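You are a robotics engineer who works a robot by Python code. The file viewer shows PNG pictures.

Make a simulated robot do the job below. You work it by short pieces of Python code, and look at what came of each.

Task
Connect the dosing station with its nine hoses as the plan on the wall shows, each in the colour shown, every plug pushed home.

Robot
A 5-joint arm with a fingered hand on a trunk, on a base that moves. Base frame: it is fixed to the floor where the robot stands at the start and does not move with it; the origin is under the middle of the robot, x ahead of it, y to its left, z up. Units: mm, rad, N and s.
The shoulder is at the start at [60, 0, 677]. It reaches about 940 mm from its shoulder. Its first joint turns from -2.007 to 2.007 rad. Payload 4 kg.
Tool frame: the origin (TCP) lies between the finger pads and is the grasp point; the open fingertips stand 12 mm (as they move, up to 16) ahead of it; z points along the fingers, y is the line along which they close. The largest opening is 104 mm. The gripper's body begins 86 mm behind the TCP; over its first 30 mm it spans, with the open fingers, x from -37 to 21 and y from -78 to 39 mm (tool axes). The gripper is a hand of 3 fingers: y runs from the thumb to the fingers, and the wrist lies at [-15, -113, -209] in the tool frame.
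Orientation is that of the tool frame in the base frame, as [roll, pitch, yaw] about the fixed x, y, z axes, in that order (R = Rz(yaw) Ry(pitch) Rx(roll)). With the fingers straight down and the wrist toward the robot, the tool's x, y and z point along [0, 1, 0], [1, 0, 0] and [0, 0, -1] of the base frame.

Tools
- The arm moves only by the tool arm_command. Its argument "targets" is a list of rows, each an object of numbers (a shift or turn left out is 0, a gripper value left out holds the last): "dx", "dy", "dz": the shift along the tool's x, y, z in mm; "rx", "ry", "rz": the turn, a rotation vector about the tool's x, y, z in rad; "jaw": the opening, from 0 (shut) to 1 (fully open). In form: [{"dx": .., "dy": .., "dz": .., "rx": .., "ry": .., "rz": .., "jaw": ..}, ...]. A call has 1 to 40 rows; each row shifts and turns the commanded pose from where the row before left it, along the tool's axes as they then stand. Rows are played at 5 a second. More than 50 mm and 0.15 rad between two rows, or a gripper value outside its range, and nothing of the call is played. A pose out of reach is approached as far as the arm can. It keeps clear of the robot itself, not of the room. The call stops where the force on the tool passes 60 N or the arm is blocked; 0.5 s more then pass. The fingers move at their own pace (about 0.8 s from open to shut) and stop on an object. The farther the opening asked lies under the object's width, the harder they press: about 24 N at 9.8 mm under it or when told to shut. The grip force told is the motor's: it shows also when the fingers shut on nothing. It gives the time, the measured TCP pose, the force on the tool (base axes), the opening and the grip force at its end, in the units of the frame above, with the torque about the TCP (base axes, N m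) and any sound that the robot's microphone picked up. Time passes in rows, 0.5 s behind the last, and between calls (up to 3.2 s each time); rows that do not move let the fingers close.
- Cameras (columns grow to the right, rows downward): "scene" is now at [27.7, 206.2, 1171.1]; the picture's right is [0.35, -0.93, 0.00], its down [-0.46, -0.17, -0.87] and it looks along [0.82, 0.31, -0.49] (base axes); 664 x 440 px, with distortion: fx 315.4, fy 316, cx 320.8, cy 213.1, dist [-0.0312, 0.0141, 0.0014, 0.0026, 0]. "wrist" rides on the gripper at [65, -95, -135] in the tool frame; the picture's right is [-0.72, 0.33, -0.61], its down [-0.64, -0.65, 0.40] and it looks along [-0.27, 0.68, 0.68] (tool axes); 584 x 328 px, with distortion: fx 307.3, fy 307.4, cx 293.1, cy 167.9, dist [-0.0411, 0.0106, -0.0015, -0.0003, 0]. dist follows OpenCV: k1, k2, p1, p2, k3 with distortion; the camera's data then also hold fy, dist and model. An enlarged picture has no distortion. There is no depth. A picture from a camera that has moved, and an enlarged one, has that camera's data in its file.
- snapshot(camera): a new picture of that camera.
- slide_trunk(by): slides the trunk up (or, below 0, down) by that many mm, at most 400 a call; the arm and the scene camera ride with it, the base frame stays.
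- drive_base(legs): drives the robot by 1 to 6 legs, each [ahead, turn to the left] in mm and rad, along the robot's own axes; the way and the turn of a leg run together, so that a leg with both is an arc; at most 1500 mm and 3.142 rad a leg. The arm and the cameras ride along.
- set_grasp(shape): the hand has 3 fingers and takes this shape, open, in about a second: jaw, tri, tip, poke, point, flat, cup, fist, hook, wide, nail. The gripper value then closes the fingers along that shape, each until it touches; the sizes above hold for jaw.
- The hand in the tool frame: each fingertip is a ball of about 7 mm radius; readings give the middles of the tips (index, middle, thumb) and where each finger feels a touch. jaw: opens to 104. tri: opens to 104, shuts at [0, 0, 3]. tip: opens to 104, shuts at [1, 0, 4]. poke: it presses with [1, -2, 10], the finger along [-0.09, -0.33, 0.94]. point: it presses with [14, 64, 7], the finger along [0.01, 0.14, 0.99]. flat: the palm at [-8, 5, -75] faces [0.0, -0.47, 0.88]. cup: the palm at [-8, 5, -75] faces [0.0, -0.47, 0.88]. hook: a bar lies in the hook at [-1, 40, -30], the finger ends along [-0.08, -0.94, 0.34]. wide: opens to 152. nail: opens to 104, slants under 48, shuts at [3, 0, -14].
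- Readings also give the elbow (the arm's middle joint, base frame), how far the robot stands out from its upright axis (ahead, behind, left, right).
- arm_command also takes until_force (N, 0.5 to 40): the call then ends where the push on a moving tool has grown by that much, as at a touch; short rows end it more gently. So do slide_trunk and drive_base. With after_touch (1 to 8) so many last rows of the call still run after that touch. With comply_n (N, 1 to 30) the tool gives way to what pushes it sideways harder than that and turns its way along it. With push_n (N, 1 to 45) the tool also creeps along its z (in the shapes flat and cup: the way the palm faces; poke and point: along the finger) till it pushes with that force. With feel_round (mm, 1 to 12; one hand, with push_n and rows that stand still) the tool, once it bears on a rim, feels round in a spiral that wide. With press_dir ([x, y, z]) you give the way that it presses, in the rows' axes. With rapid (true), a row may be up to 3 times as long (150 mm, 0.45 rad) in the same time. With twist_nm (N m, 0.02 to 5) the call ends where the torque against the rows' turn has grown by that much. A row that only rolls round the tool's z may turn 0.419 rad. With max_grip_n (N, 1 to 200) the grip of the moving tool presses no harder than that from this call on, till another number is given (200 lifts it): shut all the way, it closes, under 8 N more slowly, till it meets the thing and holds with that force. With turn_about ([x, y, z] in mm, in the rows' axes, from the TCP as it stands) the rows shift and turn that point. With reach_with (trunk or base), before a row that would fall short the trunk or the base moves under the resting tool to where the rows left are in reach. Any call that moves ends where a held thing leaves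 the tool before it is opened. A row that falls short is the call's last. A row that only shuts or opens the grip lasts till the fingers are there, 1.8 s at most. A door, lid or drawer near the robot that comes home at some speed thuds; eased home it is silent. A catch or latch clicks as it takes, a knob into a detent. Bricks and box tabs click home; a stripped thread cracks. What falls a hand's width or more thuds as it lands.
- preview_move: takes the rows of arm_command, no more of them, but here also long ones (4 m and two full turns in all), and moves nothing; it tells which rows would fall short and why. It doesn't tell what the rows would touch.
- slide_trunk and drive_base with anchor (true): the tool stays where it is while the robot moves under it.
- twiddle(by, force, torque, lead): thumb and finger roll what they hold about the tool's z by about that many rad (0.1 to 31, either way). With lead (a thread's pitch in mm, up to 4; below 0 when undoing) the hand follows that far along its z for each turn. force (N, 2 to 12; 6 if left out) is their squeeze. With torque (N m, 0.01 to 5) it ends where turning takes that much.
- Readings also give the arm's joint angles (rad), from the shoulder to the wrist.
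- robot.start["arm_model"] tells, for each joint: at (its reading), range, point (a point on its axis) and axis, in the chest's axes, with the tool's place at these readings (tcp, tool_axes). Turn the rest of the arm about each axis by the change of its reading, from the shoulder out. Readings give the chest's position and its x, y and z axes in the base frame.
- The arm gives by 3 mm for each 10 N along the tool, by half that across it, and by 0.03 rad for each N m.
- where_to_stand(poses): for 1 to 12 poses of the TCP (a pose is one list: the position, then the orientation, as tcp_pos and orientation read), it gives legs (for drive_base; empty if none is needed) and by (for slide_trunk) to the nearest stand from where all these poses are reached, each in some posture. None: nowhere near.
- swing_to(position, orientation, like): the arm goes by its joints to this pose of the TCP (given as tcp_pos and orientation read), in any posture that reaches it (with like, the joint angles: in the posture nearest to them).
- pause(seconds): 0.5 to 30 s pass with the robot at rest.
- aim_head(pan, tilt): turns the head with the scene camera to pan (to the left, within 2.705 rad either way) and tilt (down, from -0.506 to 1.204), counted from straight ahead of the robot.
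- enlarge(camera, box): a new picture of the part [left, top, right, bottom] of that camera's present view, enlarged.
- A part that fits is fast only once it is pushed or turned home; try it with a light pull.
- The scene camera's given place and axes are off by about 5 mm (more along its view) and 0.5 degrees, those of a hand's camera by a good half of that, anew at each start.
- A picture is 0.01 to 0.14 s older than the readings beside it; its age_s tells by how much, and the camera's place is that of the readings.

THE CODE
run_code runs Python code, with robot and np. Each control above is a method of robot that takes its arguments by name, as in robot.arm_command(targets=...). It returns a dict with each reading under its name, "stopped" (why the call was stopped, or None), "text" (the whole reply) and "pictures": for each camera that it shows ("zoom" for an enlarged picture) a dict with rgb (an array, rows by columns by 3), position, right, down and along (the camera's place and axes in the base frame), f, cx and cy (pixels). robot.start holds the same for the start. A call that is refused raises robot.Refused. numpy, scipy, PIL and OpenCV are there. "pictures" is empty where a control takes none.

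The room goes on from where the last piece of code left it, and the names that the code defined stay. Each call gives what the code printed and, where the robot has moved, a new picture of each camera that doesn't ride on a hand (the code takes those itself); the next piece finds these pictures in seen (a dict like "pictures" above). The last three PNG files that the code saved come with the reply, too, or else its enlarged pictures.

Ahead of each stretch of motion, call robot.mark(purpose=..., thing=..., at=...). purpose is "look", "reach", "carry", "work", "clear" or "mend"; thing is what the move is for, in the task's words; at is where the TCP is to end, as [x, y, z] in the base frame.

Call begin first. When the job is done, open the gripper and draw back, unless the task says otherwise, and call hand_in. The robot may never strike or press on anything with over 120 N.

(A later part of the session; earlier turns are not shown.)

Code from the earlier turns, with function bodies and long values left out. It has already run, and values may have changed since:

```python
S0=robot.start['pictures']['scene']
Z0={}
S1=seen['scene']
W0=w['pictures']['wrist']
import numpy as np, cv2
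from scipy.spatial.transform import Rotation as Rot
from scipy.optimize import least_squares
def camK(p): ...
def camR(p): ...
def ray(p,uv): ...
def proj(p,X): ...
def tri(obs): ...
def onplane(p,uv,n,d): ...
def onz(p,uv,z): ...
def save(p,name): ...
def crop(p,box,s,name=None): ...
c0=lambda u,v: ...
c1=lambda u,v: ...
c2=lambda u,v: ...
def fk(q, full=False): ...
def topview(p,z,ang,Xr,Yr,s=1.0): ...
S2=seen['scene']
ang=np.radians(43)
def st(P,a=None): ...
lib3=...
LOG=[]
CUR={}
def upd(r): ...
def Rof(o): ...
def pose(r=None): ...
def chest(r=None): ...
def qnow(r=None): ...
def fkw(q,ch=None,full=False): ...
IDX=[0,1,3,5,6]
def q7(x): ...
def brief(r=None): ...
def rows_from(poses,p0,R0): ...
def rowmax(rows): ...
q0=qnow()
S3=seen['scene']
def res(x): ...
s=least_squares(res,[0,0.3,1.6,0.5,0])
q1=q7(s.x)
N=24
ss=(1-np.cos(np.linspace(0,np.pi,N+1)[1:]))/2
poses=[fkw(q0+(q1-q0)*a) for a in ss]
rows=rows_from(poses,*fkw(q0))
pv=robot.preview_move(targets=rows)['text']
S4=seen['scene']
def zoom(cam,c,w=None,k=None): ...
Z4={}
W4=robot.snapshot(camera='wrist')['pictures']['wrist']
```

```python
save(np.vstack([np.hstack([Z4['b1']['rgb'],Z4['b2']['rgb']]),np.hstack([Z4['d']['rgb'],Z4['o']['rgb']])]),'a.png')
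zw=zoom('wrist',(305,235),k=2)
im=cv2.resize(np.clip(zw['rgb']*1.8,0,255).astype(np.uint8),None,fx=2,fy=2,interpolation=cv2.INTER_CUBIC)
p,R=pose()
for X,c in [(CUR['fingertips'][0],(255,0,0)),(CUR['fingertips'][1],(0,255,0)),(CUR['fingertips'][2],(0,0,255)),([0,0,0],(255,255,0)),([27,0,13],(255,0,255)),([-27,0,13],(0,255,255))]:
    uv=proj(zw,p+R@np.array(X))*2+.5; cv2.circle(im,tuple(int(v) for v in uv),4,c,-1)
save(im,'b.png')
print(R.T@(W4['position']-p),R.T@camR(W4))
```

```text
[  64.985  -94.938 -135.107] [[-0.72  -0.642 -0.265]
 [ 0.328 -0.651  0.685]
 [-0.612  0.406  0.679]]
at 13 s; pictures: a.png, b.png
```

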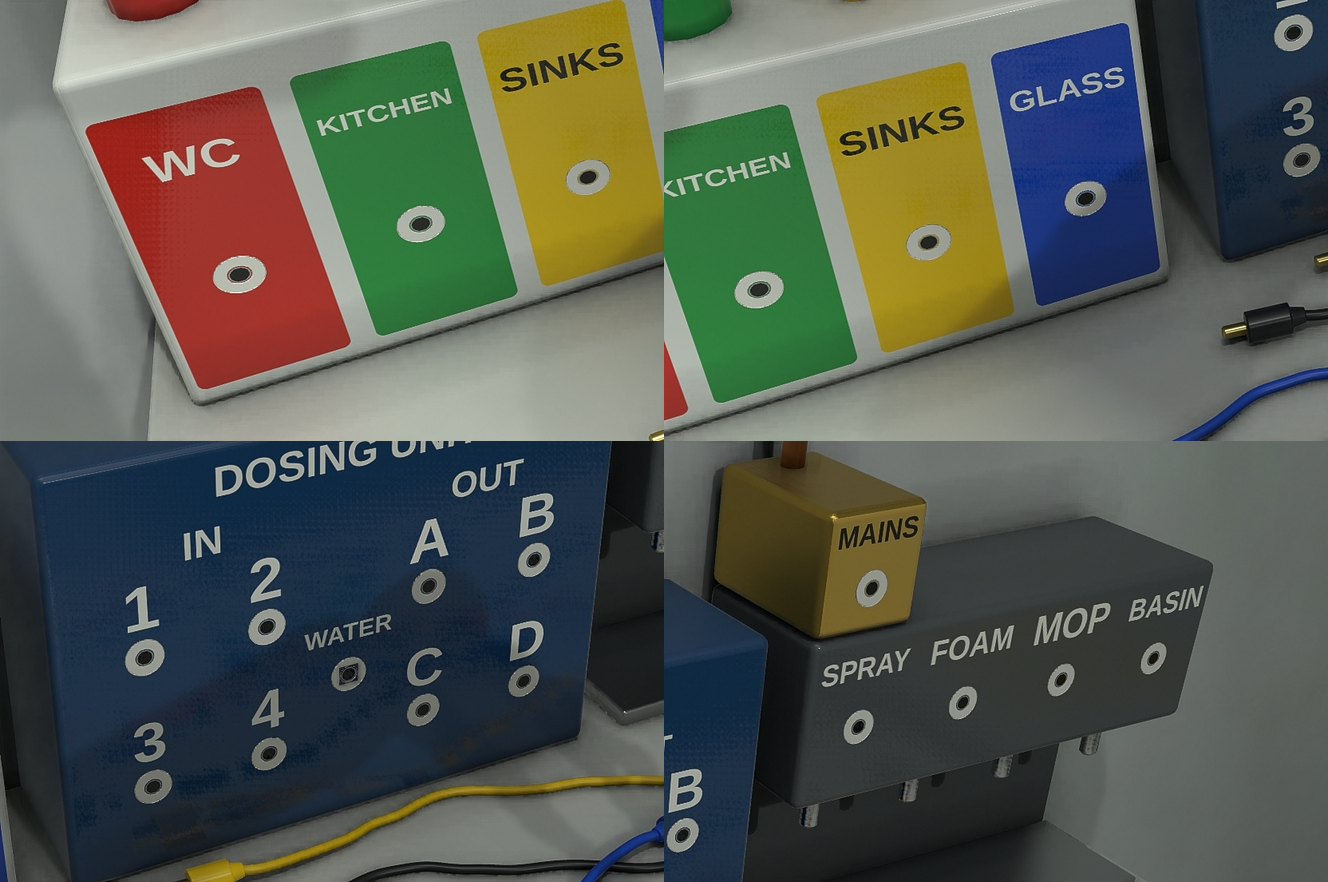

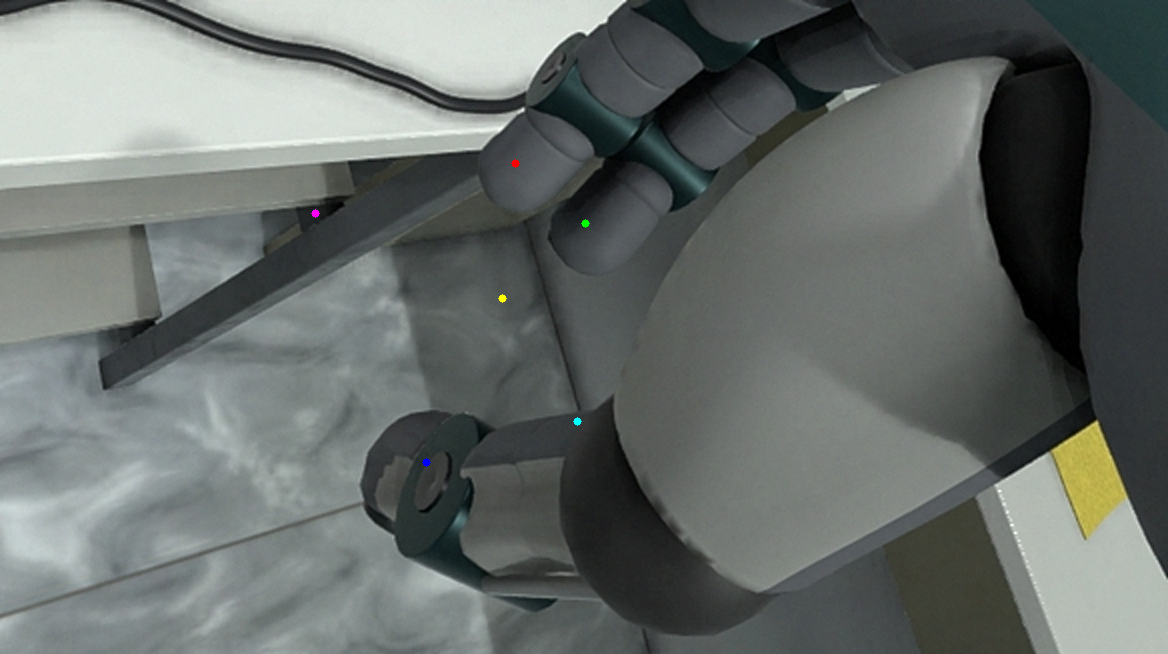

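```python
NAMES=['WC','KITCHEN','SINKS','GLASS','1','2','3','4','WATER','A','B','C','D','MAINS','SPRAY','FOAM','MOP','BASIN']
uv0=dict(zip(NAMES,[(155,444),(283,426),(402,408),(513,391),(663,281),(749,271),(666,386),(747,374),(804,319),(862,259),(936,250),(855,358),(925,346),(1074,74),(1060,185),(1133,180),(1200,174),(1264,168)]))
uv4={'WC':(Z4['b1'],240,274),'KITCHEN':(Z4['b1'],421,223),'SINKS':(Z4['b2'],928-664,243),'GLASS':(Z4['b2'],1085-664,198)}
for k,q in {'1':(145,658),'2':(267,627),'3':(153,787),'4':(269,753),'WATER':(349,674),'A':(428,586),'B':(534,560),'C':(423,710),'D':(524,680)}.items(): uv4[k]=(Z4['d'],q[0],q[1]-441)
for k,q in {'MAINS':(872,588),'SPRAY':(858,726),'FOAM':(963,702),'MOP':(1061,679),'BASIN':(1153,658)}.items(): uv4[k]=(Z4['o'],q[0]-664,q[1]-441)
SOCK={}
for k in NAMES:
    X,e=tri([(S0,c0(*uv0[k])),(uv4[k][0],np.array(uv4[k][1:],float))]);SOCK[k]=X;print(k,st(X).round(1),e)
lib4='''
def axes():
    n=np.array([np.cos(ang),np.sin(ang),0]);return n,np.array([-n[1],n[0],0]),np.array([0,0,1.])
def rectify(p,X,half=20,s=5):
    n,l,z=axes()
    g=np.arange(-half*s,half*s+1)/s
    W=X+(-g[None,:,None])*l+(-g[:,None,None])*z
    uv=proj(p,W.reshape(-1,3)).astype(np.float32).reshape(len(g),len(g),2)
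    H,Wd=p['rgb'].shape[:2]
    inside=(uv[...,0]>=0)&(uv[...,0]<=Wd-1)&(uv[...,1]>=0)&(uv[...,1]<=H-1)
    return cv2.remap(np.asarray(p['rgb']),uv[...,0],uv[...,1],cv2.INTER_CUBIC),inside
RO=11.0;RI=4.6
def findring(p,X,search=10,s=5):
    n,l,z=axes()
    if (X-p['position'])@p['along']<50: return None
    half=search+14
    im,ins=rectify(p,X,half,s)
    g=im.min(2).astype(np.float32)
    t=np.arange(-14*s,14*s+1)/s;rr=np.hypot(*np.meshgrid(t,t))
    T=((rr<RO)&(rr>RI)).astype(np.float32);T=cv2.GaussianBlur(T,(0,0),2)
    m=cv2.matchTemplate(g,T,cv2.TM_CCOEFF_NORMED)
    _,sc,_,(x,y)=cv2.minMaxLoc(m)
    if not(0<x<m.shape[1]-1 and 0<y<m.shape[0]-1): return None
    if not ins[y+2*s:y+26*s,x+2*s:x+26*s].all(): return None
    dx=.5*(m[y,x-1]-m[y,x+1])/(m[y,x-1]-2*m[y,x]+m[y,x+1]);dy=.5*(m[y-1,x]-m[y+1,x])/(m[y-1,x]-2*m[y,x]+m[y+1,x])
    Xf=X-((x+dx)/s-search)*l-((y+dy)/s-search)*z
    return proj(p,Xf),sc,Xf
'''
exec(lib4)
tiles=[]
for k in NAMES:
    f=findring(uv4[k][0],SOCK[k]);print(k,f[1],end='; ')
    tiles.append(rectify(uv4[k][0],f[2],20,5)[0])
save(np.vstack([np.hstack(tiles[i*6:i*6+6]) for i in range(3)]),'a.png')
```

```text
WC [812.1 270.6 898.1] [array([-0.2,  0.1]), array([ 1. , -0.4])]
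KITCHEN [815.5 191.8 895.3] [array([-0.1,  0. ]), array([ 0.4, -0.1])]
SINKS [813.1 112.5 896. ] [array([-0.1,  0. ]), array([ 0.6, -0.2])]
GLASS [814.3  32.9 895.4] [array([-0.1,  0. ]), array([ 0.3, -0.1])]
1 [813.6 -86.4 964.5] [array([0.1, 0. ]), array([-0.5,  0. ])]
2 [ 813.8 -156.   964.2] [array([0.1, 0. ]), array([-0.4, -0. ])]
3 [812.1 -85.5 881.1] [array([ 0., -0.]), array([-0.,  0.])]
4 [ 815.1 -156.1  879.1] [array([0.1, 0. ]), array([-0.3, -0. ])]
WATER [ 813.2 -205.   919.7] [array([0.2, 0. ]), array([-0.9, -0. ])]
A [ 816.2 -256.2  962.4] [array([0.1, 0. ]), array([-0.4, -0. ])]
B [ 813.5 -324.3  963.6] [array([0.1, 0. ]), array([-0.6, -0.1])]
C [ 814.5 -255.2  878.5] [array([0.1, 0. ]), array([-0.3, -0. ])]
D [ 814.1 -324.3  879.6] [array([0.2, 0. ]), array([-0.7, -0.1])]
MAINS [ 815.5 -440.3 1094.4] [array([0.3, 0. ]), array([-1.4, -0.2])]
SPRAY [ 816.4 -445.2 1006.7] [array([0.3, 0. ]), array([-1.1, -0.1])]
FOAM [ 818.3 -527.1 1004.8] [array([0.2, 0. ]), array([-0.9, -0.1])]
MOP [ 818.6 -606.5 1004.6] [array([0.4, 0. ]), array([-1.5, -0.3])]
BASIN [ 816.1 -683.  1005.5] [array([0.3, 0. ]), array([-1.3, -0.2])]
WC 0.9677679538726807; KITCHEN 0.9716773629188538; SINKS 0.9860235452651978; GLASS 0.9623145461082458; 1 0.9714549779891968; 2 0.9724422693252563; 3 0.9639593362808228; 4 0.9563115239143372; WATER 0.8367868661880493; A 0.9602672457695007; B 0.9729024767875671; C 0.9683923721313477; D 0.9647435545921326; MAINS 0.9762944579124451; SPRAY 0.9489278793334961; FOAM 0.9549218416213989; MOP 0.9487212896347046; BASIN 0.9506855607032776;
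at 13 s; pictures: a.png
```

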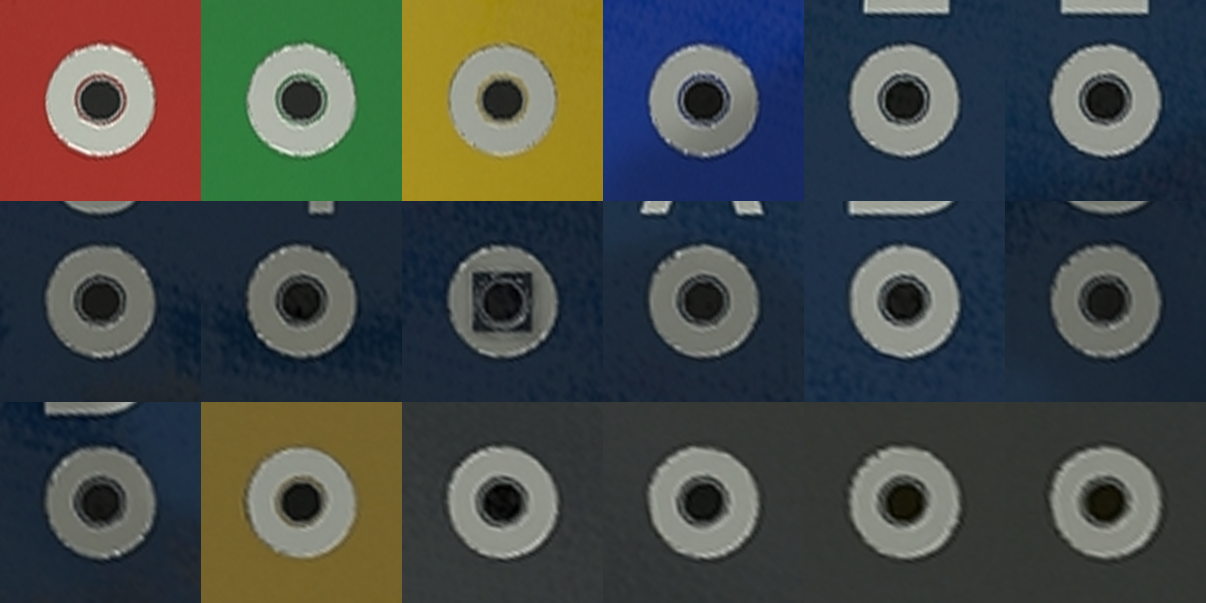

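```python
lib5='''
OBS=[]   # (view id, cam, picture(no rgb), name, uv, sigma)
def meta(p): return {k:v for k,v in p.items() if k!='rgb'}
MOUNT={'scene':np.zeros(6),'wrist':np.zeros(6)}
def corr(p,cam,d=None,m=None):
    m=MOUNT[cam] if m is None else m
    R=camR(p);q=dict(p)
    pos=p['position']+R@m[:3];R=R@Rot.from_rotvec(m[3:]).as_matrix()
    if d is not None:
        pos=pos+d[:3];R=Rot.from_rotvec(d[3:]).as_matrix()@R
    q.update(position=pos,right=R[:,0],down=R[:,1],along=R[:,2]);return q
def addrings(vid,cam,p,names=None,minsc=0.8,search=10):
    pc=corr(p,cam);out=[]
    for k in names or NAMES:
        uv=proj(pc,SOCK[k]);H,W=p['rgb'].shape[:2]
        if not(0<uv[0]<W and 0<uv[1]<H): continue
        f=findring(pc,SOCK[k],search)
        if f is None or f[1]<(minsc if k!='WATER' else minsc-.1): continue
        OBS.append((vid,cam,meta(p),k,f[0],0.15+0.15*p['f']/1000));out.append(k)
    return out
PTS={}
def bundle(sp=0.7,sr=0.0015,verbose=True,extra=None):
    global ang
    vids=sorted({o[0] for o in OBS});vi={v:i for i,v in enumerate(vids)}
    names=sorted({o[3] for o in OBS});ni={v:i for i,v in enumerate(names)}
    grp={}
    for o in OBS: grp.setdefault((o[0],o[1],o[2]['f'],o[2]['cx'],o[2]['cy']),[]).append(o)
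    G=[(vi[k[0]],k[1],v[0][2],np.array([ni[o[3]] for o in v]),np.array([o[4] for o in v]),np.array([o[5] for o in v])) for k,v in grp.items()]
    nv=len(vids);S=np.array([1,1,1,1e-3,1e-3,1e-3])
    x0=np.r_[MOUNT['scene']/S,MOUNT['wrist']/S,np.zeros(6*nv),np.array([SOCK[k] if k in SOCK else PTS[k] for k in names]).ravel(),ang*1000]
    def un(x): return {'scene':x[:6]*S,'wrist':x[6:12]*S},x[12:12+6*nv].reshape(-1,6)*S,x[12+6*nv:-1].reshape(-1,3),x[-1]/1000
    def res(x,parts=False):
        M,D,P,a=un(x);r=[]
        for v,cam,p,ii,uv,sg in G:
            r.append(((proj(corr(p,cam,D[v],M[cam]),P[ii])-uv)/sg[:,None]).ravel())
        n_=len(r)
        r.append(M['scene']/[3,3,5,.006,.006,.006]);r.append(M['wrist']/[2,2,3,.004,.004,.004])
        r.append((D/[sp,sp,sp,sr,sr,sr]).ravel())
        Ps=st(P,a);g=lambda k:Ps[ni[k]]
        for gr in (NAMES[:4],NAMES[4:13],NAMES[14:]):
            xs=np.array([g(k)[0] for k in gr]);r.append((xs-xs.mean())/0.3)
        for gr in (NAMES[:4],['1','2','A','B'],['3','4','C','D'],NAMES[14:]):
            xs=np.array([g(k)[2] for k in gr]);r.append((xs-xs.mean())/0.15)
        if extra: r.append(np.array(extra(g)))
        return r[:n_] if parts else np.concatenate(r)
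    s=least_squares(res,x0,loss='soft_l1',f_scale=2.0)
    M,D,P,a=un(s.x);MOUNT.update(M);ang=a
    for k in names: (SOCK if k in SOCK else PTS)[k]=P[ni[k]]
    C=np.linalg.inv(s.jac.T@s.jac);sd=np.sqrt(np.diag(C))
    if verbose:
        print('ang',np.degrees(a),'cost',s.cost,'n',len(OBS))
        for c,o in (('scene',0),('wrist',6)): print(c,M[c]/S,'+-',sd[o:o+6])
        rr=res(s.x,True)
        for v in vids: print(v,D[vi[v]]/S,'rms',np.sqrt(np.mean(np.concatenate([r for r,g in zip(rr,G) if g[0]==vi[v]])**2)).round(2))
        for k in NAMES+[k for k in names if k not in SOCK]: print(k,st(P[ni[k]]).round(1),sd[12+6*nv+3*ni[k]:][:3].round(1))
    return {v:D[vi[v]] for v in vids}
'''
exec(lib5)
print(addrings('s0','scene',S0))
for k in Z0: print(addrings('s0','scene',Z0[k]))
print(addrings('s1','scene',S1));print(addrings('s3','scene',S3,search=15));print(addrings('s4','scene',S4))
for k in ['b1','b2','d','o']: print(addrings('s4','scene',Z4[k]))
print(addrings('w0','wrist',W0,['WC','KITCHEN','SINKS','2']))
VD=bundle()
```

```text
['WC', 'KITCHEN', 'SINKS', 'GLASS', '1', '2', '3', '4', 'WATER', 'A', 'B', 'C', 'D', 'MAINS', 'SPRAY', 'FOAM', 'MOP', 'BASIN']
['WC', 'KITCHEN', 'SINKS', 'GLASS']
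['GLASS', '1', '2', '3', '4', 'WATER', 'A', 'B', 'C', 'D', 'SPRAY']
['A', 'B', 'C', 'D', 'MAINS', 'SPRAY', 'FOAM', 'MOP', 'BASIN']
['WC', 'KITCHEN', 'SINKS', 'GLASS', '1', '3', '4', 'B', 'D', 'MAINS', 'SPRAY', 'FOAM', 'MOP', 'BASIN']
['KITCHEN', 'SINKS', 'GLASS', '3', '4']
['WC', 'KITCHEN', 'SINKS', 'GLASS', '1', '2', '3', '4', 'WATER', 'A', 'B', 'C', 'D', 'MAINS', 'SPRAY', 'FOAM', 'MOP', 'BASIN']
['WC', 'KITCHEN', 'SINKS']
['KITCHEN', 'SINKS', 'GLASS', '1', '3']
['1', '2', '3', '4', 'WATER', 'A', 'B', 'C', 'D']
['MAINS', 'SPRAY', 'FOAM', 'MOP', 'BASIN']
['WC', 'KITCHEN', 'SINKS']
ang 43.2613377020219 cost 94.55669131582448 n 104
scene [-0.224  2.818 -5.648  3.267  0.322 -5.32 ] +- [2.218 1.427 1.867 2.45  2.324 1.692]
wrist [-0.375  0.252 -0.388 -0.808 -1.527 -0.745] +- [1.812 1.805 2.491 2.921 2.901 3.117]
s0 [-0.235 -0.05   0.169  0.041 -0.691  0.078] rms 1.05
s1 [ 0.246 -0.115 -0.195 -0.119  0.547 -0.537] rms 0.11
s3 [-0.046  0.087  0.094  0.364 -0.149  0.276] rms 0.14
s4 [ 0.066  0.099 -0.024  0.006  0.012  0.097] rms 1.21
w0 [-0.03  -0.022 -0.046 -0.231  0.07   0.101] rms 0.12
WC [811.6 270.2 895.6] [2.3 3.7 2.9]
KITCHEN [811.5 190.4 895.6] [2.5 3.5 2.9]
SINKS [811.5 110.6 895.6] [2.7 3.3 2.9]
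GLASS [811.6  30.8 895.6] [3.  3.1 2.9]
1 [811.2 -88.8 965.6] [3.4 2.9 2.7]
2 [ 811.2 -158.5  965.6] [3.7 2.9 2.7]
3 [811.2 -88.7 880.8] [3.4 3.  3.1]
4 [ 811.2 -158.4  880.8] [3.7 2.9 3.1]
WATER [ 811.2 -208.3  920.8] [3.9 2.9 2.9]
A [ 811.2 -258.2  965.6] [4.1 2.9 2.7]
B [ 811.2 -328.   965.6] [4.4 2.9 2.7]
C [ 811.2 -258.2  880.8] [4.1 2.9 3.1]
D [ 811.2 -328.   880.8] [4.4 2.9 3.1]
MAINS [ 810.5 -442.1 1098.4] [4.9 3.  2.3]
SPRAY [ 810.5 -447.  1010.7] [5.  3.  2.6]
FOAM [ 810.5 -526.6 1010.7] [5.4 3.1 2.6]
MOP [ 810.5 -606.3 1010.7] [5.8 3.3 2.6]
BASIN [ 810.5 -685.9 1010.7] [6.3 3.5 2.6]
at 13 s; pictures: none, as the robot has not moved
```

```python
grp={}
for o in OBS: grp.setdefault((o[0],o[2]['f'],o[2]['cx'],o[2]['cy']),[]).append(o[4]-proj(corr(o[2],o[1],VD[o[0]]),SOCK[o[3]]))
for k,v in grp.items(): print(k,np.mean(v,0),np.std(v,0))
S4c=corr(S4,'scene',VD['s4']);S0c=corr(S0,'scene',VD['s0']);S3c=corr(S3,'scene',VD['s3']);S2c=corr(S2,'scene');W4c=corr(W4,'wrist')
tv=[topview(p,812,ang,(470,850),(-850,380),1.1) for p in (S4c,S0c,W4c)]
save(np.vstack(tv),'a.png')
```

```text
('s0', 315.4, 320.8, 213.1) [-0.257 -0.325] [0.036 0.039]
('s0', 974.1, 775.7, 356.9) [0.128 0.17 ] [0.037 0.028]
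('s0', 984.5, 272.4, 450.2) [0.11  0.086] [0.028 0.066]
('s0', 975.8, -102.4, 542.8) [0.126 0.201] [0.02  0.042]
('s1', 315.4, 320.8, 213.1) [-0.001 -0.003] [0.02  0.024]
('s3', 315.4, 320.8, 213.1) [ 0.002 -0.   ] [0.034 0.02 ]
('s4', 315.4, 320.8, 213.1) [-0.315 -0.366] [0.024 0.039]
('s4', 1530.4, 1124.5, -83.5) [0.112 0.108] [0.025 0.034]
('s4', 1551.4, 808.5, -22.0) [0.14  0.143] [0.037 0.072]
('s4', 1573.9, 326.5, 160.9) [0.15  0.184] [0.046 0.035]
('s4', 1564.9, -187.6, 435.6) [0.217 0.221] [0.021 0.022]
('w0', 307.3, 293.1, 167.9) [ 0.004 -0.002] [0.029 0.013]
at 13 s; pictures: a.png
```

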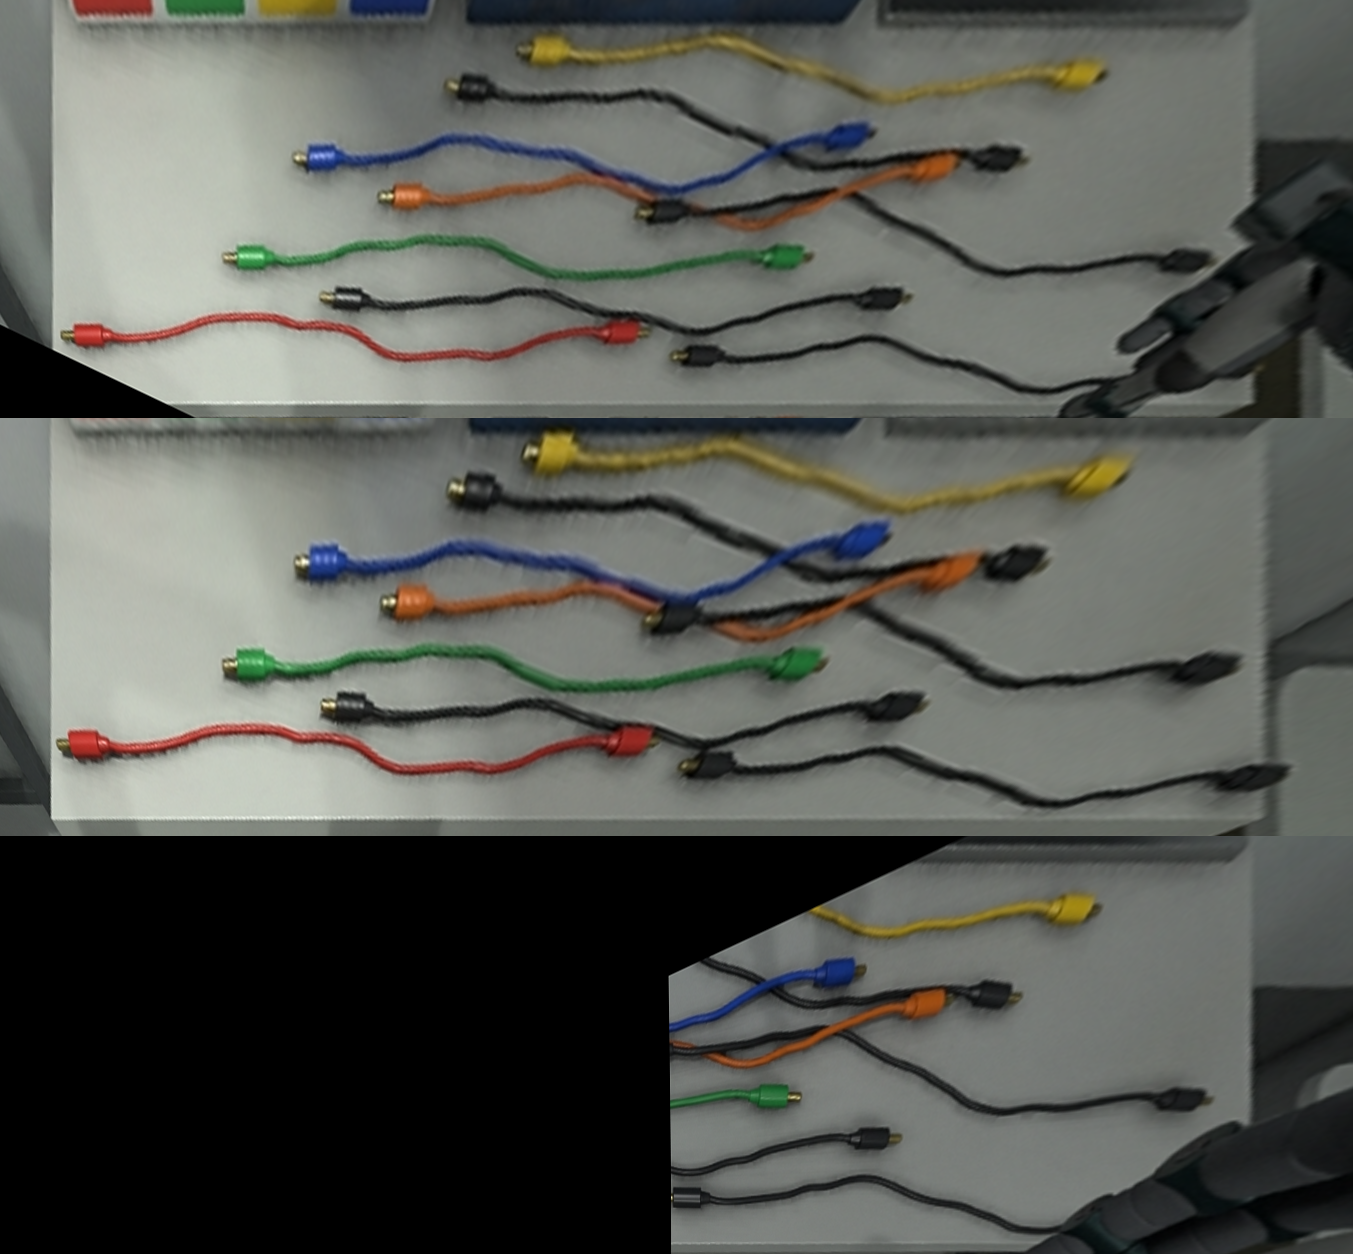

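```python
def camK(p):
    return np.array([[p['f'],0,p['cx']-.5],[0,p.get('fy',p['f']),p['cy']-.5],[0,0,1.]]), np.array(p.get('dist',np.zeros(5)),float)
VD=bundle(verbose=False);print(MOUNT,np.degrees(ang),st(SOCK['WC']),st(SOCK['BASIN']))
S4c=corr(S4,'scene',VD['s4']);S0c=corr(S0,'scene',VD['s0']);S3c=corr(S3,'scene',VD['s3']);S2c=corr(S2,'scene');W4c=corr(W4,'wrist')
crop(Z4['red'],[130,250,400,420],4,'a.png')
Z4['greenR']=zoom('scene',(400,287),k=6)
ZW4={'greenR':zoom('wrist',(104,93),k=6),'b3R':zoom('wrist',(180,127),k=6),'yR':zoom('wrist',(255,42),k=6)}
save(np.vstack([np.hstack([ZW4['greenR']['rgb'],ZW4['b3R']['rgb']]),np.hstack([Z4['greenR']['rgb'][:,40:624],np.vstack([ZW4['yR']['rgb'],np.zeros((441-ZW4['yR']['rgb'].shape[0],584,3),np.uint8)])])]),'b.png')
```

```text
{'scene': array([-0.464,  2.422, -5.874,  0.004,  0.   , -0.005]), 'wrist': array([-0.622, -0.001, -0.616, -0.   , -0.002, -0.   ])} 43.22018182748577 [811.919 270.625 895.188] [ 811.267 -687.    1010.243]
at 13 s; pictures: a.png, b.png
```

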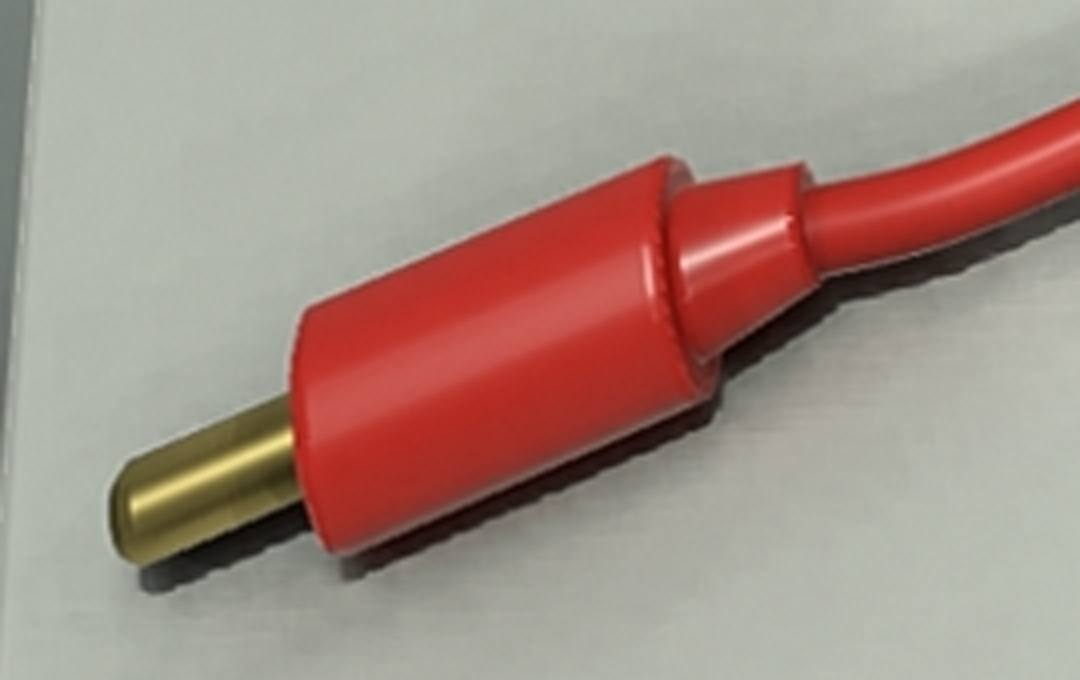

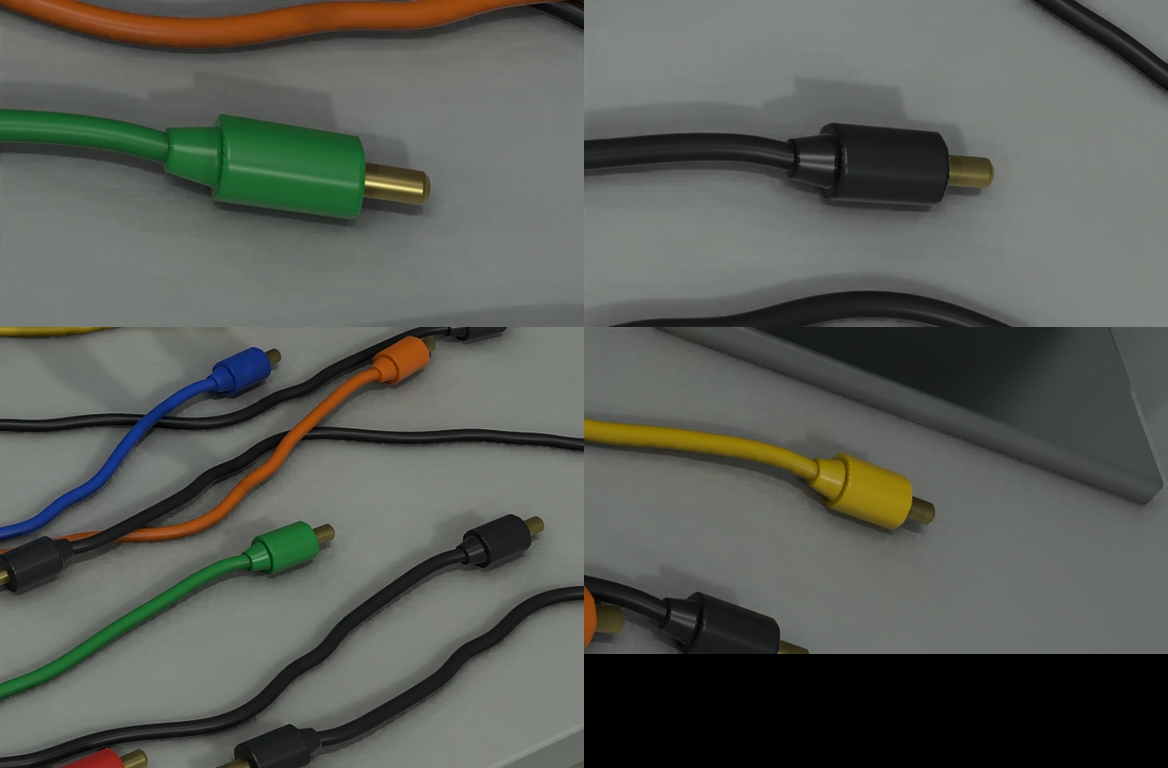

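```python
lib6='''
from scipy.ndimage import map_coordinates, gaussian_filter
DIM=dict(L=26.,Rb=8.,Lp=14.,Rp=3.5,Lc=9.,Rc1=6.,Rc2=4.)
def W(P): return np.array(P,float)@Rot.from_euler('z',ang).as_matrix().T
def unit(v): v=np.array(v,float);return v/np.linalg.norm(v)
def parts(D):
    h=D['L']/2
    return [('body',-h,h,D['Rb'],D['Rb']),('pin',h,h+D['Lp'],D['Rp'],D['Rp']),('cone',-h-D['Lc'],-h,D['Rc2'],D['Rc1'])]
def contour(C,c,u,D):
    # contour points, outward offsets, part ids for a camera at C
    v=C-c;vs=v@u;e1=v-vs*u;d=np.linalg.norm(e1);e1/=d;e2=np.cross(u,e1)
    P=[];T=[];O=[];I=[]
    def add(s,r,th,kind,i,sg=0):
        rad=np.cos(th)[:,None]*e1+np.sin(th)[:,None]*e2
        P.append(c+s[:,None]*u+r[:,None]*rad);I.append(np.full(len(s),i))
        if kind=='side': T.append(u+sg*rad);O.append(rad)
        else: T.append(np.cross(u,rad));O.append(np.tile(sg*u,(len(s),1)))
    for i,(nm,s0,s1,r0,r1) in enumerate(parts(D)):
        n=[22,14,7][i];a=np.linspace(0,1,n);mg=[1.2,1.2,1.][i]
        s=s0+mg+a*(s1-s0-2*mg);k=(r1-r0)/(s1-s0);r=r0+k*(s-s0)
        th=np.arccos(np.clip((r+k*(vs-s))/d,-1,1))
        for sg in(1,-1): add(s,r,sg*th,'side',i,k)
    h=D['L']/2;th=np.linspace(-1.25,1.25,15)
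    for s,r,sg,i in((h-.25,D['Rb']-.25,1,3),(-h+.25,D['Rb']-.25,-1,4),(h+D['Lp']-.5,D['Rp']-.5,1,5),(-h-D['Lc'],D['Rc2'],-1,6)):
        facing=(vs-s)*sg>0
        add(np.full(15,s),np.full(15,r),th+(np.pi if facing else 0),'rim',i,sg)
    return np.vstack(P),np.vstack(T),np.vstack(O),np.concatenate(I)
def selfvis(C,c,u,D,P,I):
    V=C-P;V/=np.linalg.norm(V,axis=1)[:,None]
    t=np.linspace(.3,45,90);Q=P[:,None]+t[None,:,None]*V[:,None]-c
    s=Q@u;r=np.linalg.norm(Q-s[...,None]*u,axis=2);hid=np.zeros(len(P),bool)
    own={0:0,1:1,2:2,3:0,4:0,5:1,6:2}
    for i,(nm,s0,s1,r0,r1) in enumerate(parts(D)):
        ins=((s>s0-.5)&(s<s1+.5)&(r<r0+(r1-r0)*(s-s0)/(s1-s0)+.5)).any(1)
        hid|=ins&(np.array([own[j] for j in I])!=i)
    # the hose hides the tail's far rim
    ins=((s<-D['L']/2-D['Lc'])&(s>-D['L']/2-D['Lc']-15)&(r<4.5)).any(1);hid|=ins&(I!=6)
    return ~hid
def capsule_hide(C,P,caps):
    V=C-P;V/=np.linalg.norm(V,axis=1)[:,None]
    t=np.linspace(0,120,121);Q=P[:,None]+t[None,:,None]*V[:,None];hid=np.zeros(len(P),bool)
    for a,b,r in caps:
        ab=b-a;k=np.clip((Q-a)@ab/max(ab@ab,1e-9),0,1)
        hid|=(np.linalg.norm(Q-a-k[...,None]*ab,axis=2)<r).any(1)
    return hid
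def prep(p):
    if '_im' not in p:
        im=np.sqrt(np.asarray(p['rgb'],np.float32)/255+.003)*255
        p['_im']=np.dstack([gaussian_filter(im[...,i],.7) for i in range(3)])
    return p['_im']
def edges(p,c,u,D,rng,caps=(),mask=None,use=None):
    C=p['position'];P,T,O,I=contour(C,c,u,D);ok=selfvis(C,c,u,D,P,I)&(I!=6)
    if use is not None: ok&=np.isin(I,use)
    if len(caps): ok&=~capsule_hide(C,P,caps)
    uv=proj(p,P);t=proj(p,P+.1*T)-uv;t/=np.linalg.norm(t,axis=1)[:,None];n=np.c_[-t[:,1],t[:,0]]
    n*=np.sign(((proj(p,P+.1*O)-uv)*n).sum(1))[:,None]
    im=prep(p);H,Wd=im.shape[:2];ppm=p['f']/((c-C)@p['along'])
    ok&=(uv[:,0]>3)&(uv[:,0]<Wd-4)&(uv[:,1]>3)&(uv[:,1]<H-4)
    if mask is not None: ok&=~mask[np.clip(uv[:,1].astype(int),0,H-1),np.clip(uv[:,0].astype(int),0,Wd-1)]
    r=max(rng*ppm,2.);o=np.arange(-r-1.5,r+1.51,.25)
    prof=0
    for k in(-1,0,1):
        Q=uv[:,None]+o[None,:,None]*n[:,None]+k*max(1,.25*ppm)*t[:,None]
        prof=prof+np.stack([map_coordinates(im[...,i],[Q[...,1],Q[...,0]],order=1,mode='nearest') for i in range(3)],-1)/3
    g=prof[:,6:]-prof[:,:-6];oo=(o[6:]+o[:-6])/2
    m=g.mean(2);ch=g-m[...,None];sc=np.sqrt(m**2*p.get('lum',1.)+3*(ch**2).sum(2))
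    sw=sc*np.exp(-.5*(oo/(r*.8))**2);j=sw.argmax(1);best=sc[np.arange(len(j)),j]
    ok&=(best>4)&(j>0)&(j<len(oo)-1)
    off=np.array([ (lambda s_,o_:(np.maximum(s_-.6*s_.max(),0)*o_).sum()/max(np.maximum(s_-.6*s_.max(),0).sum(),1e-9))(sc[i,max(0,a-5):a+6],oo[max(0,a-5):a+6]) for i,a in enumerate(j)])
    return dict(ok=ok,tg=uv+off[:,None]*n,n=n,w=np.minimum(best/15,1),ppm=ppm,I=I,uv=uv)
def fitplug(pics,c,u,D=None,free=(),prior=None,rngs=(3,2,1,.7,.5),caps=(),masks=None,use=None,shift=0):
    D=dict(D or DIM);c=np.array(c,float);u=unit(u);c00=c.copy();u00=u.copy()
    sh=np.zeros((len(pics),2))
    for rng in rngs:
        pp=[dict(p,cx=p['cx']+s[0],cy=p['cy']+s[1],_im=prep(p)) for p,s in zip(pics,sh)]
        E=[edges(p,c,u,D,rng,caps,masks[i] if masks else None,use[i] if use else None) for i,p in enumerate(pp)]
        b1=unit(np.cross(u,[.3,.2,1] if abs(u[2])<.8 else [0,1,0]));b2=np.cross(u,b1);nf=len(free)
        def un(x):
            d=dict(D)
            for k,v in zip(free,x[5:5+nf]): d[k]=D[k]+v
            return c+x[:3],unit(u+x[3]/20*b1+x[4]/20*b2),d,(sh+x[5+nf:].reshape(-1,2) if shift else sh)
        def res(x):
            c_,u_,d,s_=un(x);r=[]
            for p,e,s in zip(pics,E,s_):
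                P=contour(p['position'],c_,u_,d)[0]
                r.append((((proj(p,P)+s-e['tg'])*e['n']).sum(1)*e['w']/max(.6,.15*e['ppm'])/max(1,rng))[e['ok']])
                if shift: r.append(s/e['ppm']/shift*3)
            r.append((c_-c00)/15);r.append((u_-u00)/.5)
            if prior: r.append(np.array(prior(c_,u_)))
            return np.concatenate(r)
        s=least_squares(res,np.zeros(5+nf+(2*len(pics) if shift else 0)),loss='cauchy')
        c,u,D,sh=un(s.x)
    return dict(c=c,u=u,D=D,E=E,sh=sh,inl=[int((e['ok']&(np.abs(((e['tg']-e['uv'])*e['n']).sum(1))<max(1,.3*e['ppm']))).sum()) for e in E])
def overlay(p,c,u,D=None,e=None,half=40,size=440,gain=None,sh=(0,0),extra=()):
    D=D or DIM;C=p['position'];P,T,O,I=contour(C,c,u,D);ok=selfvis(C,c,u,D,P,I)
    uc=proj(p,c)+sh;h=half*p['f']/((c-C)@p['along']);s=size/(2*h)
    M=np.array([[s,0,size/2-s*uc[0]],[0,s,size/2-s*uc[1]]])
    im=cv2.warpAffine(np.asarray(p['rgb']),M,(size,size),flags=cv2.INTER_CUBIC)
    im=(255*(im/255.)**(gain or .65)).astype(np.uint8)
    f=lambda q:tuple(int(round(v*8)) for v in (M@np.r_[q,1]))
    for i,q in enumerate(proj(p,P)+sh):
        if ok[i]: cv2.circle(im,f(q),8,(0,255,255) if e is None or e['ok'][i] else (255,0,255),-1,cv2.LINE_AA,3)
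    for X in extra: cv2.drawMarker(im,tuple(v//8 for v in f(proj(p,X)+sh)),(255,255,0),cv2.MARKER_CROSS,9,1)
    return im
'''
exec(lib6)
pw=corr(ZW4['greenR'],'wrist');ps=corr(Z4['greenR'],'scene',VD['s4'])
cg,e=tri([(pw,(290,165)),(ps,(40+288,547-328))]);tg,e2=tri([(pw,(428,188)),(ps,(40+330,531-328))]);print(st(cg),e,st(tg),e2)
f=fitplug([pw,ps],cg,tg-cg,free=('L','Rb','Lp','Rp'),shift=2)
print(st(f['c']),st(f['u']),f['D'],f['inl'],f['sh'])
ims=[overlay(p,f['c'],f['u'],f['D'],e,sh=s,half=32) for p,e,s in zip([pw,ps],f['E'],f['sh'])]
pr=corr(Z4['red'],'scene',VD['s4']);z=f['c'][2]
cr=onz(pr,(130+505/4,250+350/4),z);tr=onz(pr,(130+125/4,250+510/4),z)
f2=fitplug([pr],cr,tr-cr,D=f['D'],free=('L','Rb','Lp','Rp','Rc1','Rc2'),prior=lambda c,u:[(c[2]-z)*5,u[2]*100])
print(st(f2['c']),st(f2['u']),f2['D'],f2['inl'])
ims.append(overlay(pr,f2['c'],f2['u'],f2['D'],f2['E'][0],half=32));save(np.hstack(ims),'a.png')
```

```text
[ 598.04  -316.523  834.776] [array([0.1, 1.5]), array([-0.3, -0.6])] [ 600.099 -341.834  831.192] [array([-0. , -0.8]), array([0.2, 0.3])]
[ 602.168 -318.812  829.155] [ 0.007 -0.999 -0.039] {'L': np.float64(23.854789904906706), 'Rb': np.float64(8.316841880722832), 'Lp': np.float64(13.577549527694707), 'Rp': np.float64(3.4309454953078813), 'Lc': 9.0, 'Rc1': 6.0, 'Rc2': 4.0} [116, 108] [[-8.713  0.641]
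 [ 0.36  -0.091]]
[533.237 293.898 829.155] [ 0.005  1.    -0.014] {'L': np.float64(24.10779560359583), 'Rb': np.float64(8.283925695917976), 'Lp': np.float64(13.216826971004833), 'Rp': np.float64(3.47450441733157), 'Lc': 9.0, 'Rc1': np.float64(5.887187165482242), 'Rc2': np.float64(3.8509087516519576)} [117]
at 13 s; pictures: a.png
```

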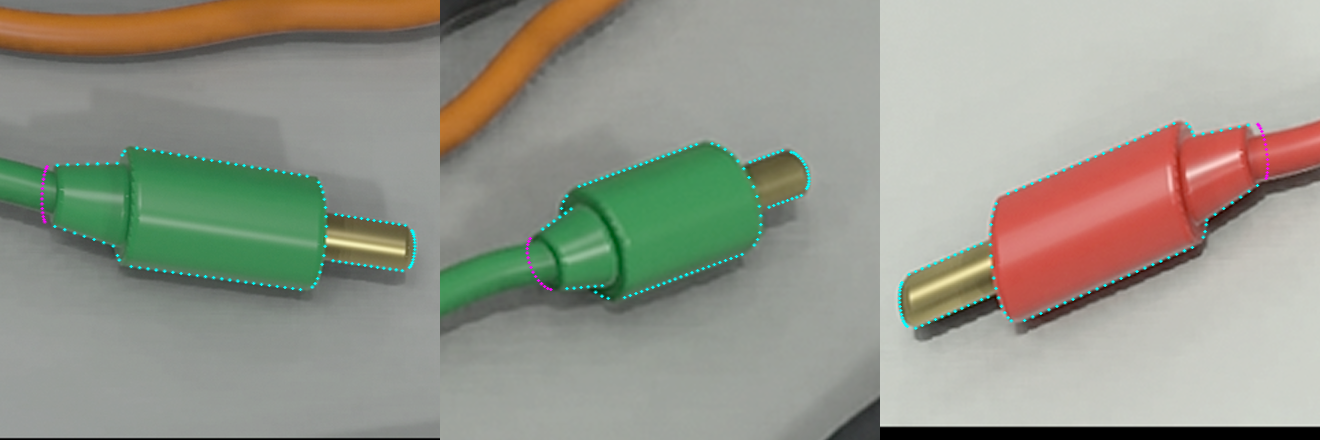

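```python
DIM.update(L=24.,Rb=8.4,Lp=13.8,Rp=3.5,Lc=8.,Rc1=6.,Rc2=4.)
p,R=pose()
zh=corr(Z4['hand'],'scene',VD['s4'])
T=lambda X:(np.array(X)-p)@R
def ontx(pic,uv,x): return T(onplane(pic,uv,R[:,0],R[:,0]@p+x))
print('DIP',ontx(W4c,(598/2,343/2),13.5),'PIP',ontx(W4c,(654/2,286/2),13.5),'MCP~',ontx(W4c,(745/2,262/2),10))
print('thumb IP',ontx(W4c,(530/2,553/2),9),'thumb MCP',ontx(W4c,(640/2,568/2),0))
print('scene: DIP',ontx(zh,(196,300),13.5),'PIP',ontx(zh,(204,248),13.5),'thIP',ontx(zh,(236,392),9),'thMCP',ontx(zh,(287,340),0))
im=(255*(zh['rgb']/255.)**.55).astype(np.uint8);im=cv2.resize(im,None,fx=2,fy=2,interpolation=cv2.INTER_CUBIC)
def dot(X,c,r=0):
    Xw=p+R@np.array(X,float);uv=proj(zh,Xw)*2+.5;cv2.circle(im,tuple(int(v) for v in uv),3,c,-1)
    if r: cv2.circle(im,tuple(int(v) for v in uv),int(2*r*zh['f']/((Xw-zh['position'])@zh['along'])),c,1)
for t in CUR['fingertips']: dot(t,(255,0,0),7)
dot([65,-95,-135],(255,255,0),20);dot([-15,-113.5,-209],(0,255,0),45);dot([-15,-71,-153],(0,255,255),45)
save(im,'a.png')
for nm,pic,uv in [('bottle TL',S4c,(104,250)),('bottle TR',S4c,(252,213)),('dos TL',S4c,(263,188)),('dos TR',S4c,(379,166)),('disp TL',S4c,(388,171)),('disp TR',S4c,(469,150)),('disp BR',S4c,(461,180)),('mains TR',S4c,(411,137)),('mains TL',S4c,(392,141))]:
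    n=axes()[0];print(nm,st(onplane(pic,uv,n,811.5)).round())
```

```text
DIP [ 13.5    28.099 -13.151] PIP [ 13.5    41.571 -32.255] MCP~ [ 10.     29.892 -65.126]
thumb IP [  9.    -39.848 -18.792] thumb MCP [ -0.    -42.449 -45.96 ]
scene: DIP [ 13.5    32.733 -11.031] PIP [ 13.5    48.242 -30.358] thIP [  9.    -38.088 -18.51 ] thMCP [  0.    -39.197 -50.806]
bottle TL [ 812.  309. 1013.]
bottle TR [ 812.   -9. 1019.]
dos TL [ 812.  -42. 1080.]
dos TR [ 812. -374. 1076.]
disp TL [ 812. -408. 1054.]
disp TR [ 811. -725. 1069.]
disp BR [ 811. -723.  963.]
mains TR [ 812. -474. 1145.]
mains TL [ 812. -409. 1142.]
at 13 s; pictures: a.png
```

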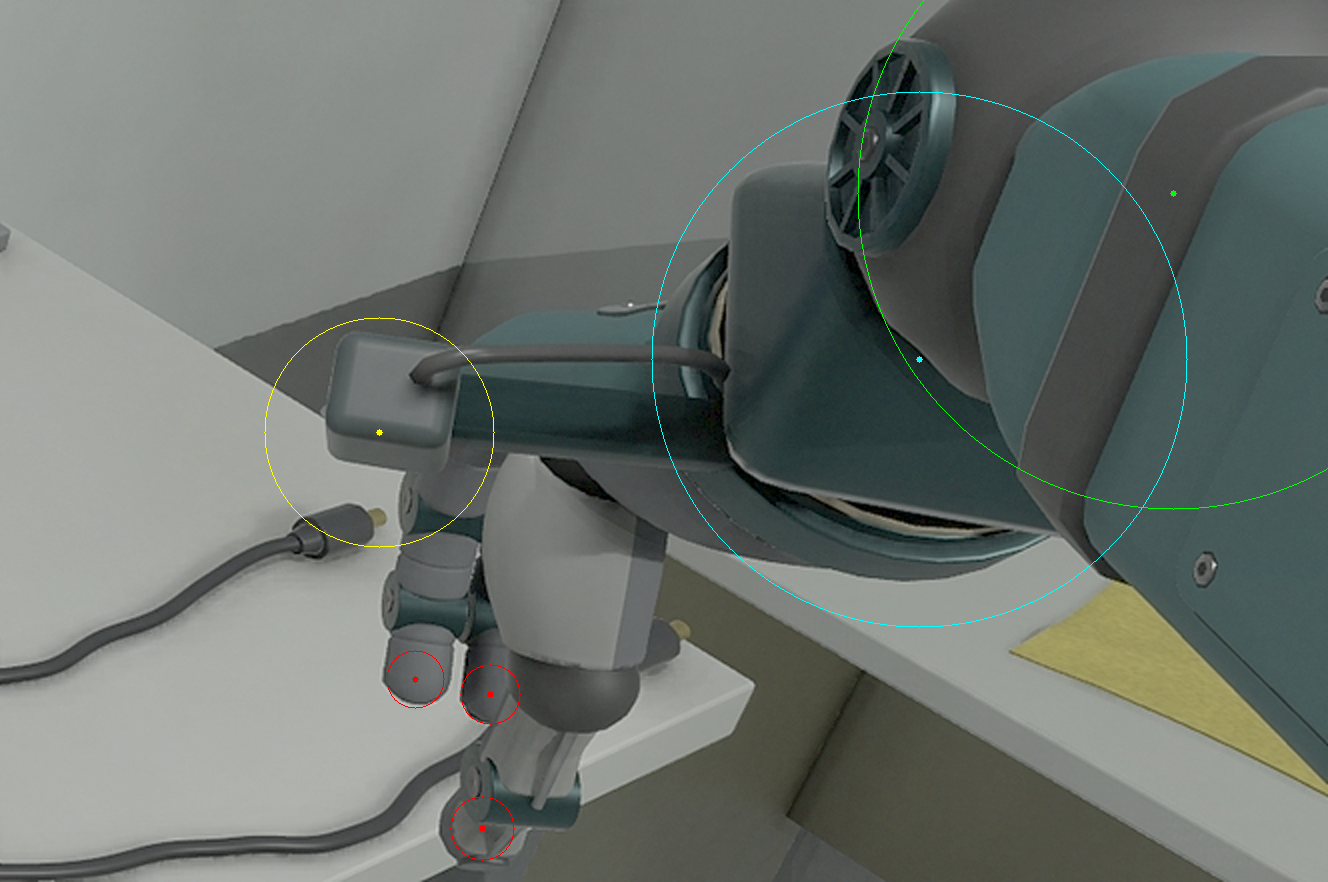

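```python
lib7='''
def basepose():
    c,Rc=chest();s=st(c);return np.array([s[0],s[1],np.arctan2(Rc[1,0],Rc[0,0])-ang])
def roll_legs(b,legs,n=12):
    b=np.array(b,float);out=[b.copy()]
    for d,t in legs:
        for i in range(n):
            h=b[2]+t/n/2;k=d/n*(np.sinc(t/n/2/np.pi))
            b=b+[k*np.cos(h),k*np.sin(h),t/n];out.append(b.copy())
    return np.array(out)
def biarc(b,g,x0):
    def res(x):
        e=roll_legs(b,x.reshape(-1,2),3)[-1]-g
        return np.r_[e[:2]*10,e[2]*3000,x[::2]*.01,x[1::2]*3]
    s=least_squares(res,np.array(x0,float).ravel(),x_scale=np.tile([100,.3],len(x0)));return s.x.reshape(-1,2)
def chest_at(b,z):
    return W([b[0],b[1],z]),Rot.from_euler('z',b[2]+ang).as_matrix()
'''
exec(lib7)
b=basepose();print(b)
g=np.array([150,-295,np.radians(-15)])
legs=biarc(b,g,[[150,-.9],[150,1.3]]);print(legs);path=roll_legs(b,legs,5);print(np.c_[path[:,:2],np.degrees(path[:,2])].round())
```

```text
[ 0.183  0.925 -0.754]
[[307.554  -0.743]
 [ 34.159   1.235]]
[[   0.    1.  -43.]
 [  42.  -44.  -52.]
 [  76.  -95.  -60.]
 [ 103. -151.  -69.]
 [ 121. -210.  -77.]
 [ 130. -270.  -86.]
 [ 131. -277.  -72.]
 [ 134. -283.  -57.]
 [ 138. -288.  -43.]
 [ 144. -292.  -29.]
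 [ 150. -295.  -15.]]
at 13 s; pictures: none, as the robot has not moved
```

```python
robot.mark(purpose='reach',thing='yellow hose',at=[float(v) for v in W([652,-430,1030])])
upd(robot.drive_base(legs=[[float(a),float(t)] for a,t in legs]));brief();print(basepose(),CUR['robot x, y, heading'])
upd(robot.aim_head(pan=0.0,tilt=0.70))
```

```text
t 19.0 stop None tcp [763.1, 143.6, 1033.1] st [ 654.4 -417.9 1033.1] ori [3.139, 0.002, 2.061] F [-0.5, -0.5, 0.9] M [0.04, -0.01, -0.03] w 37.5 gf 0.0 q [ 0.037 -0.136  1.883  0.745 -0.003] chest [310.7, -114.7, 925.1]
[ 147.869 -296.354   -0.232] [310.0, -111.2, 0.523]
at 20 s; pictures: scene
```

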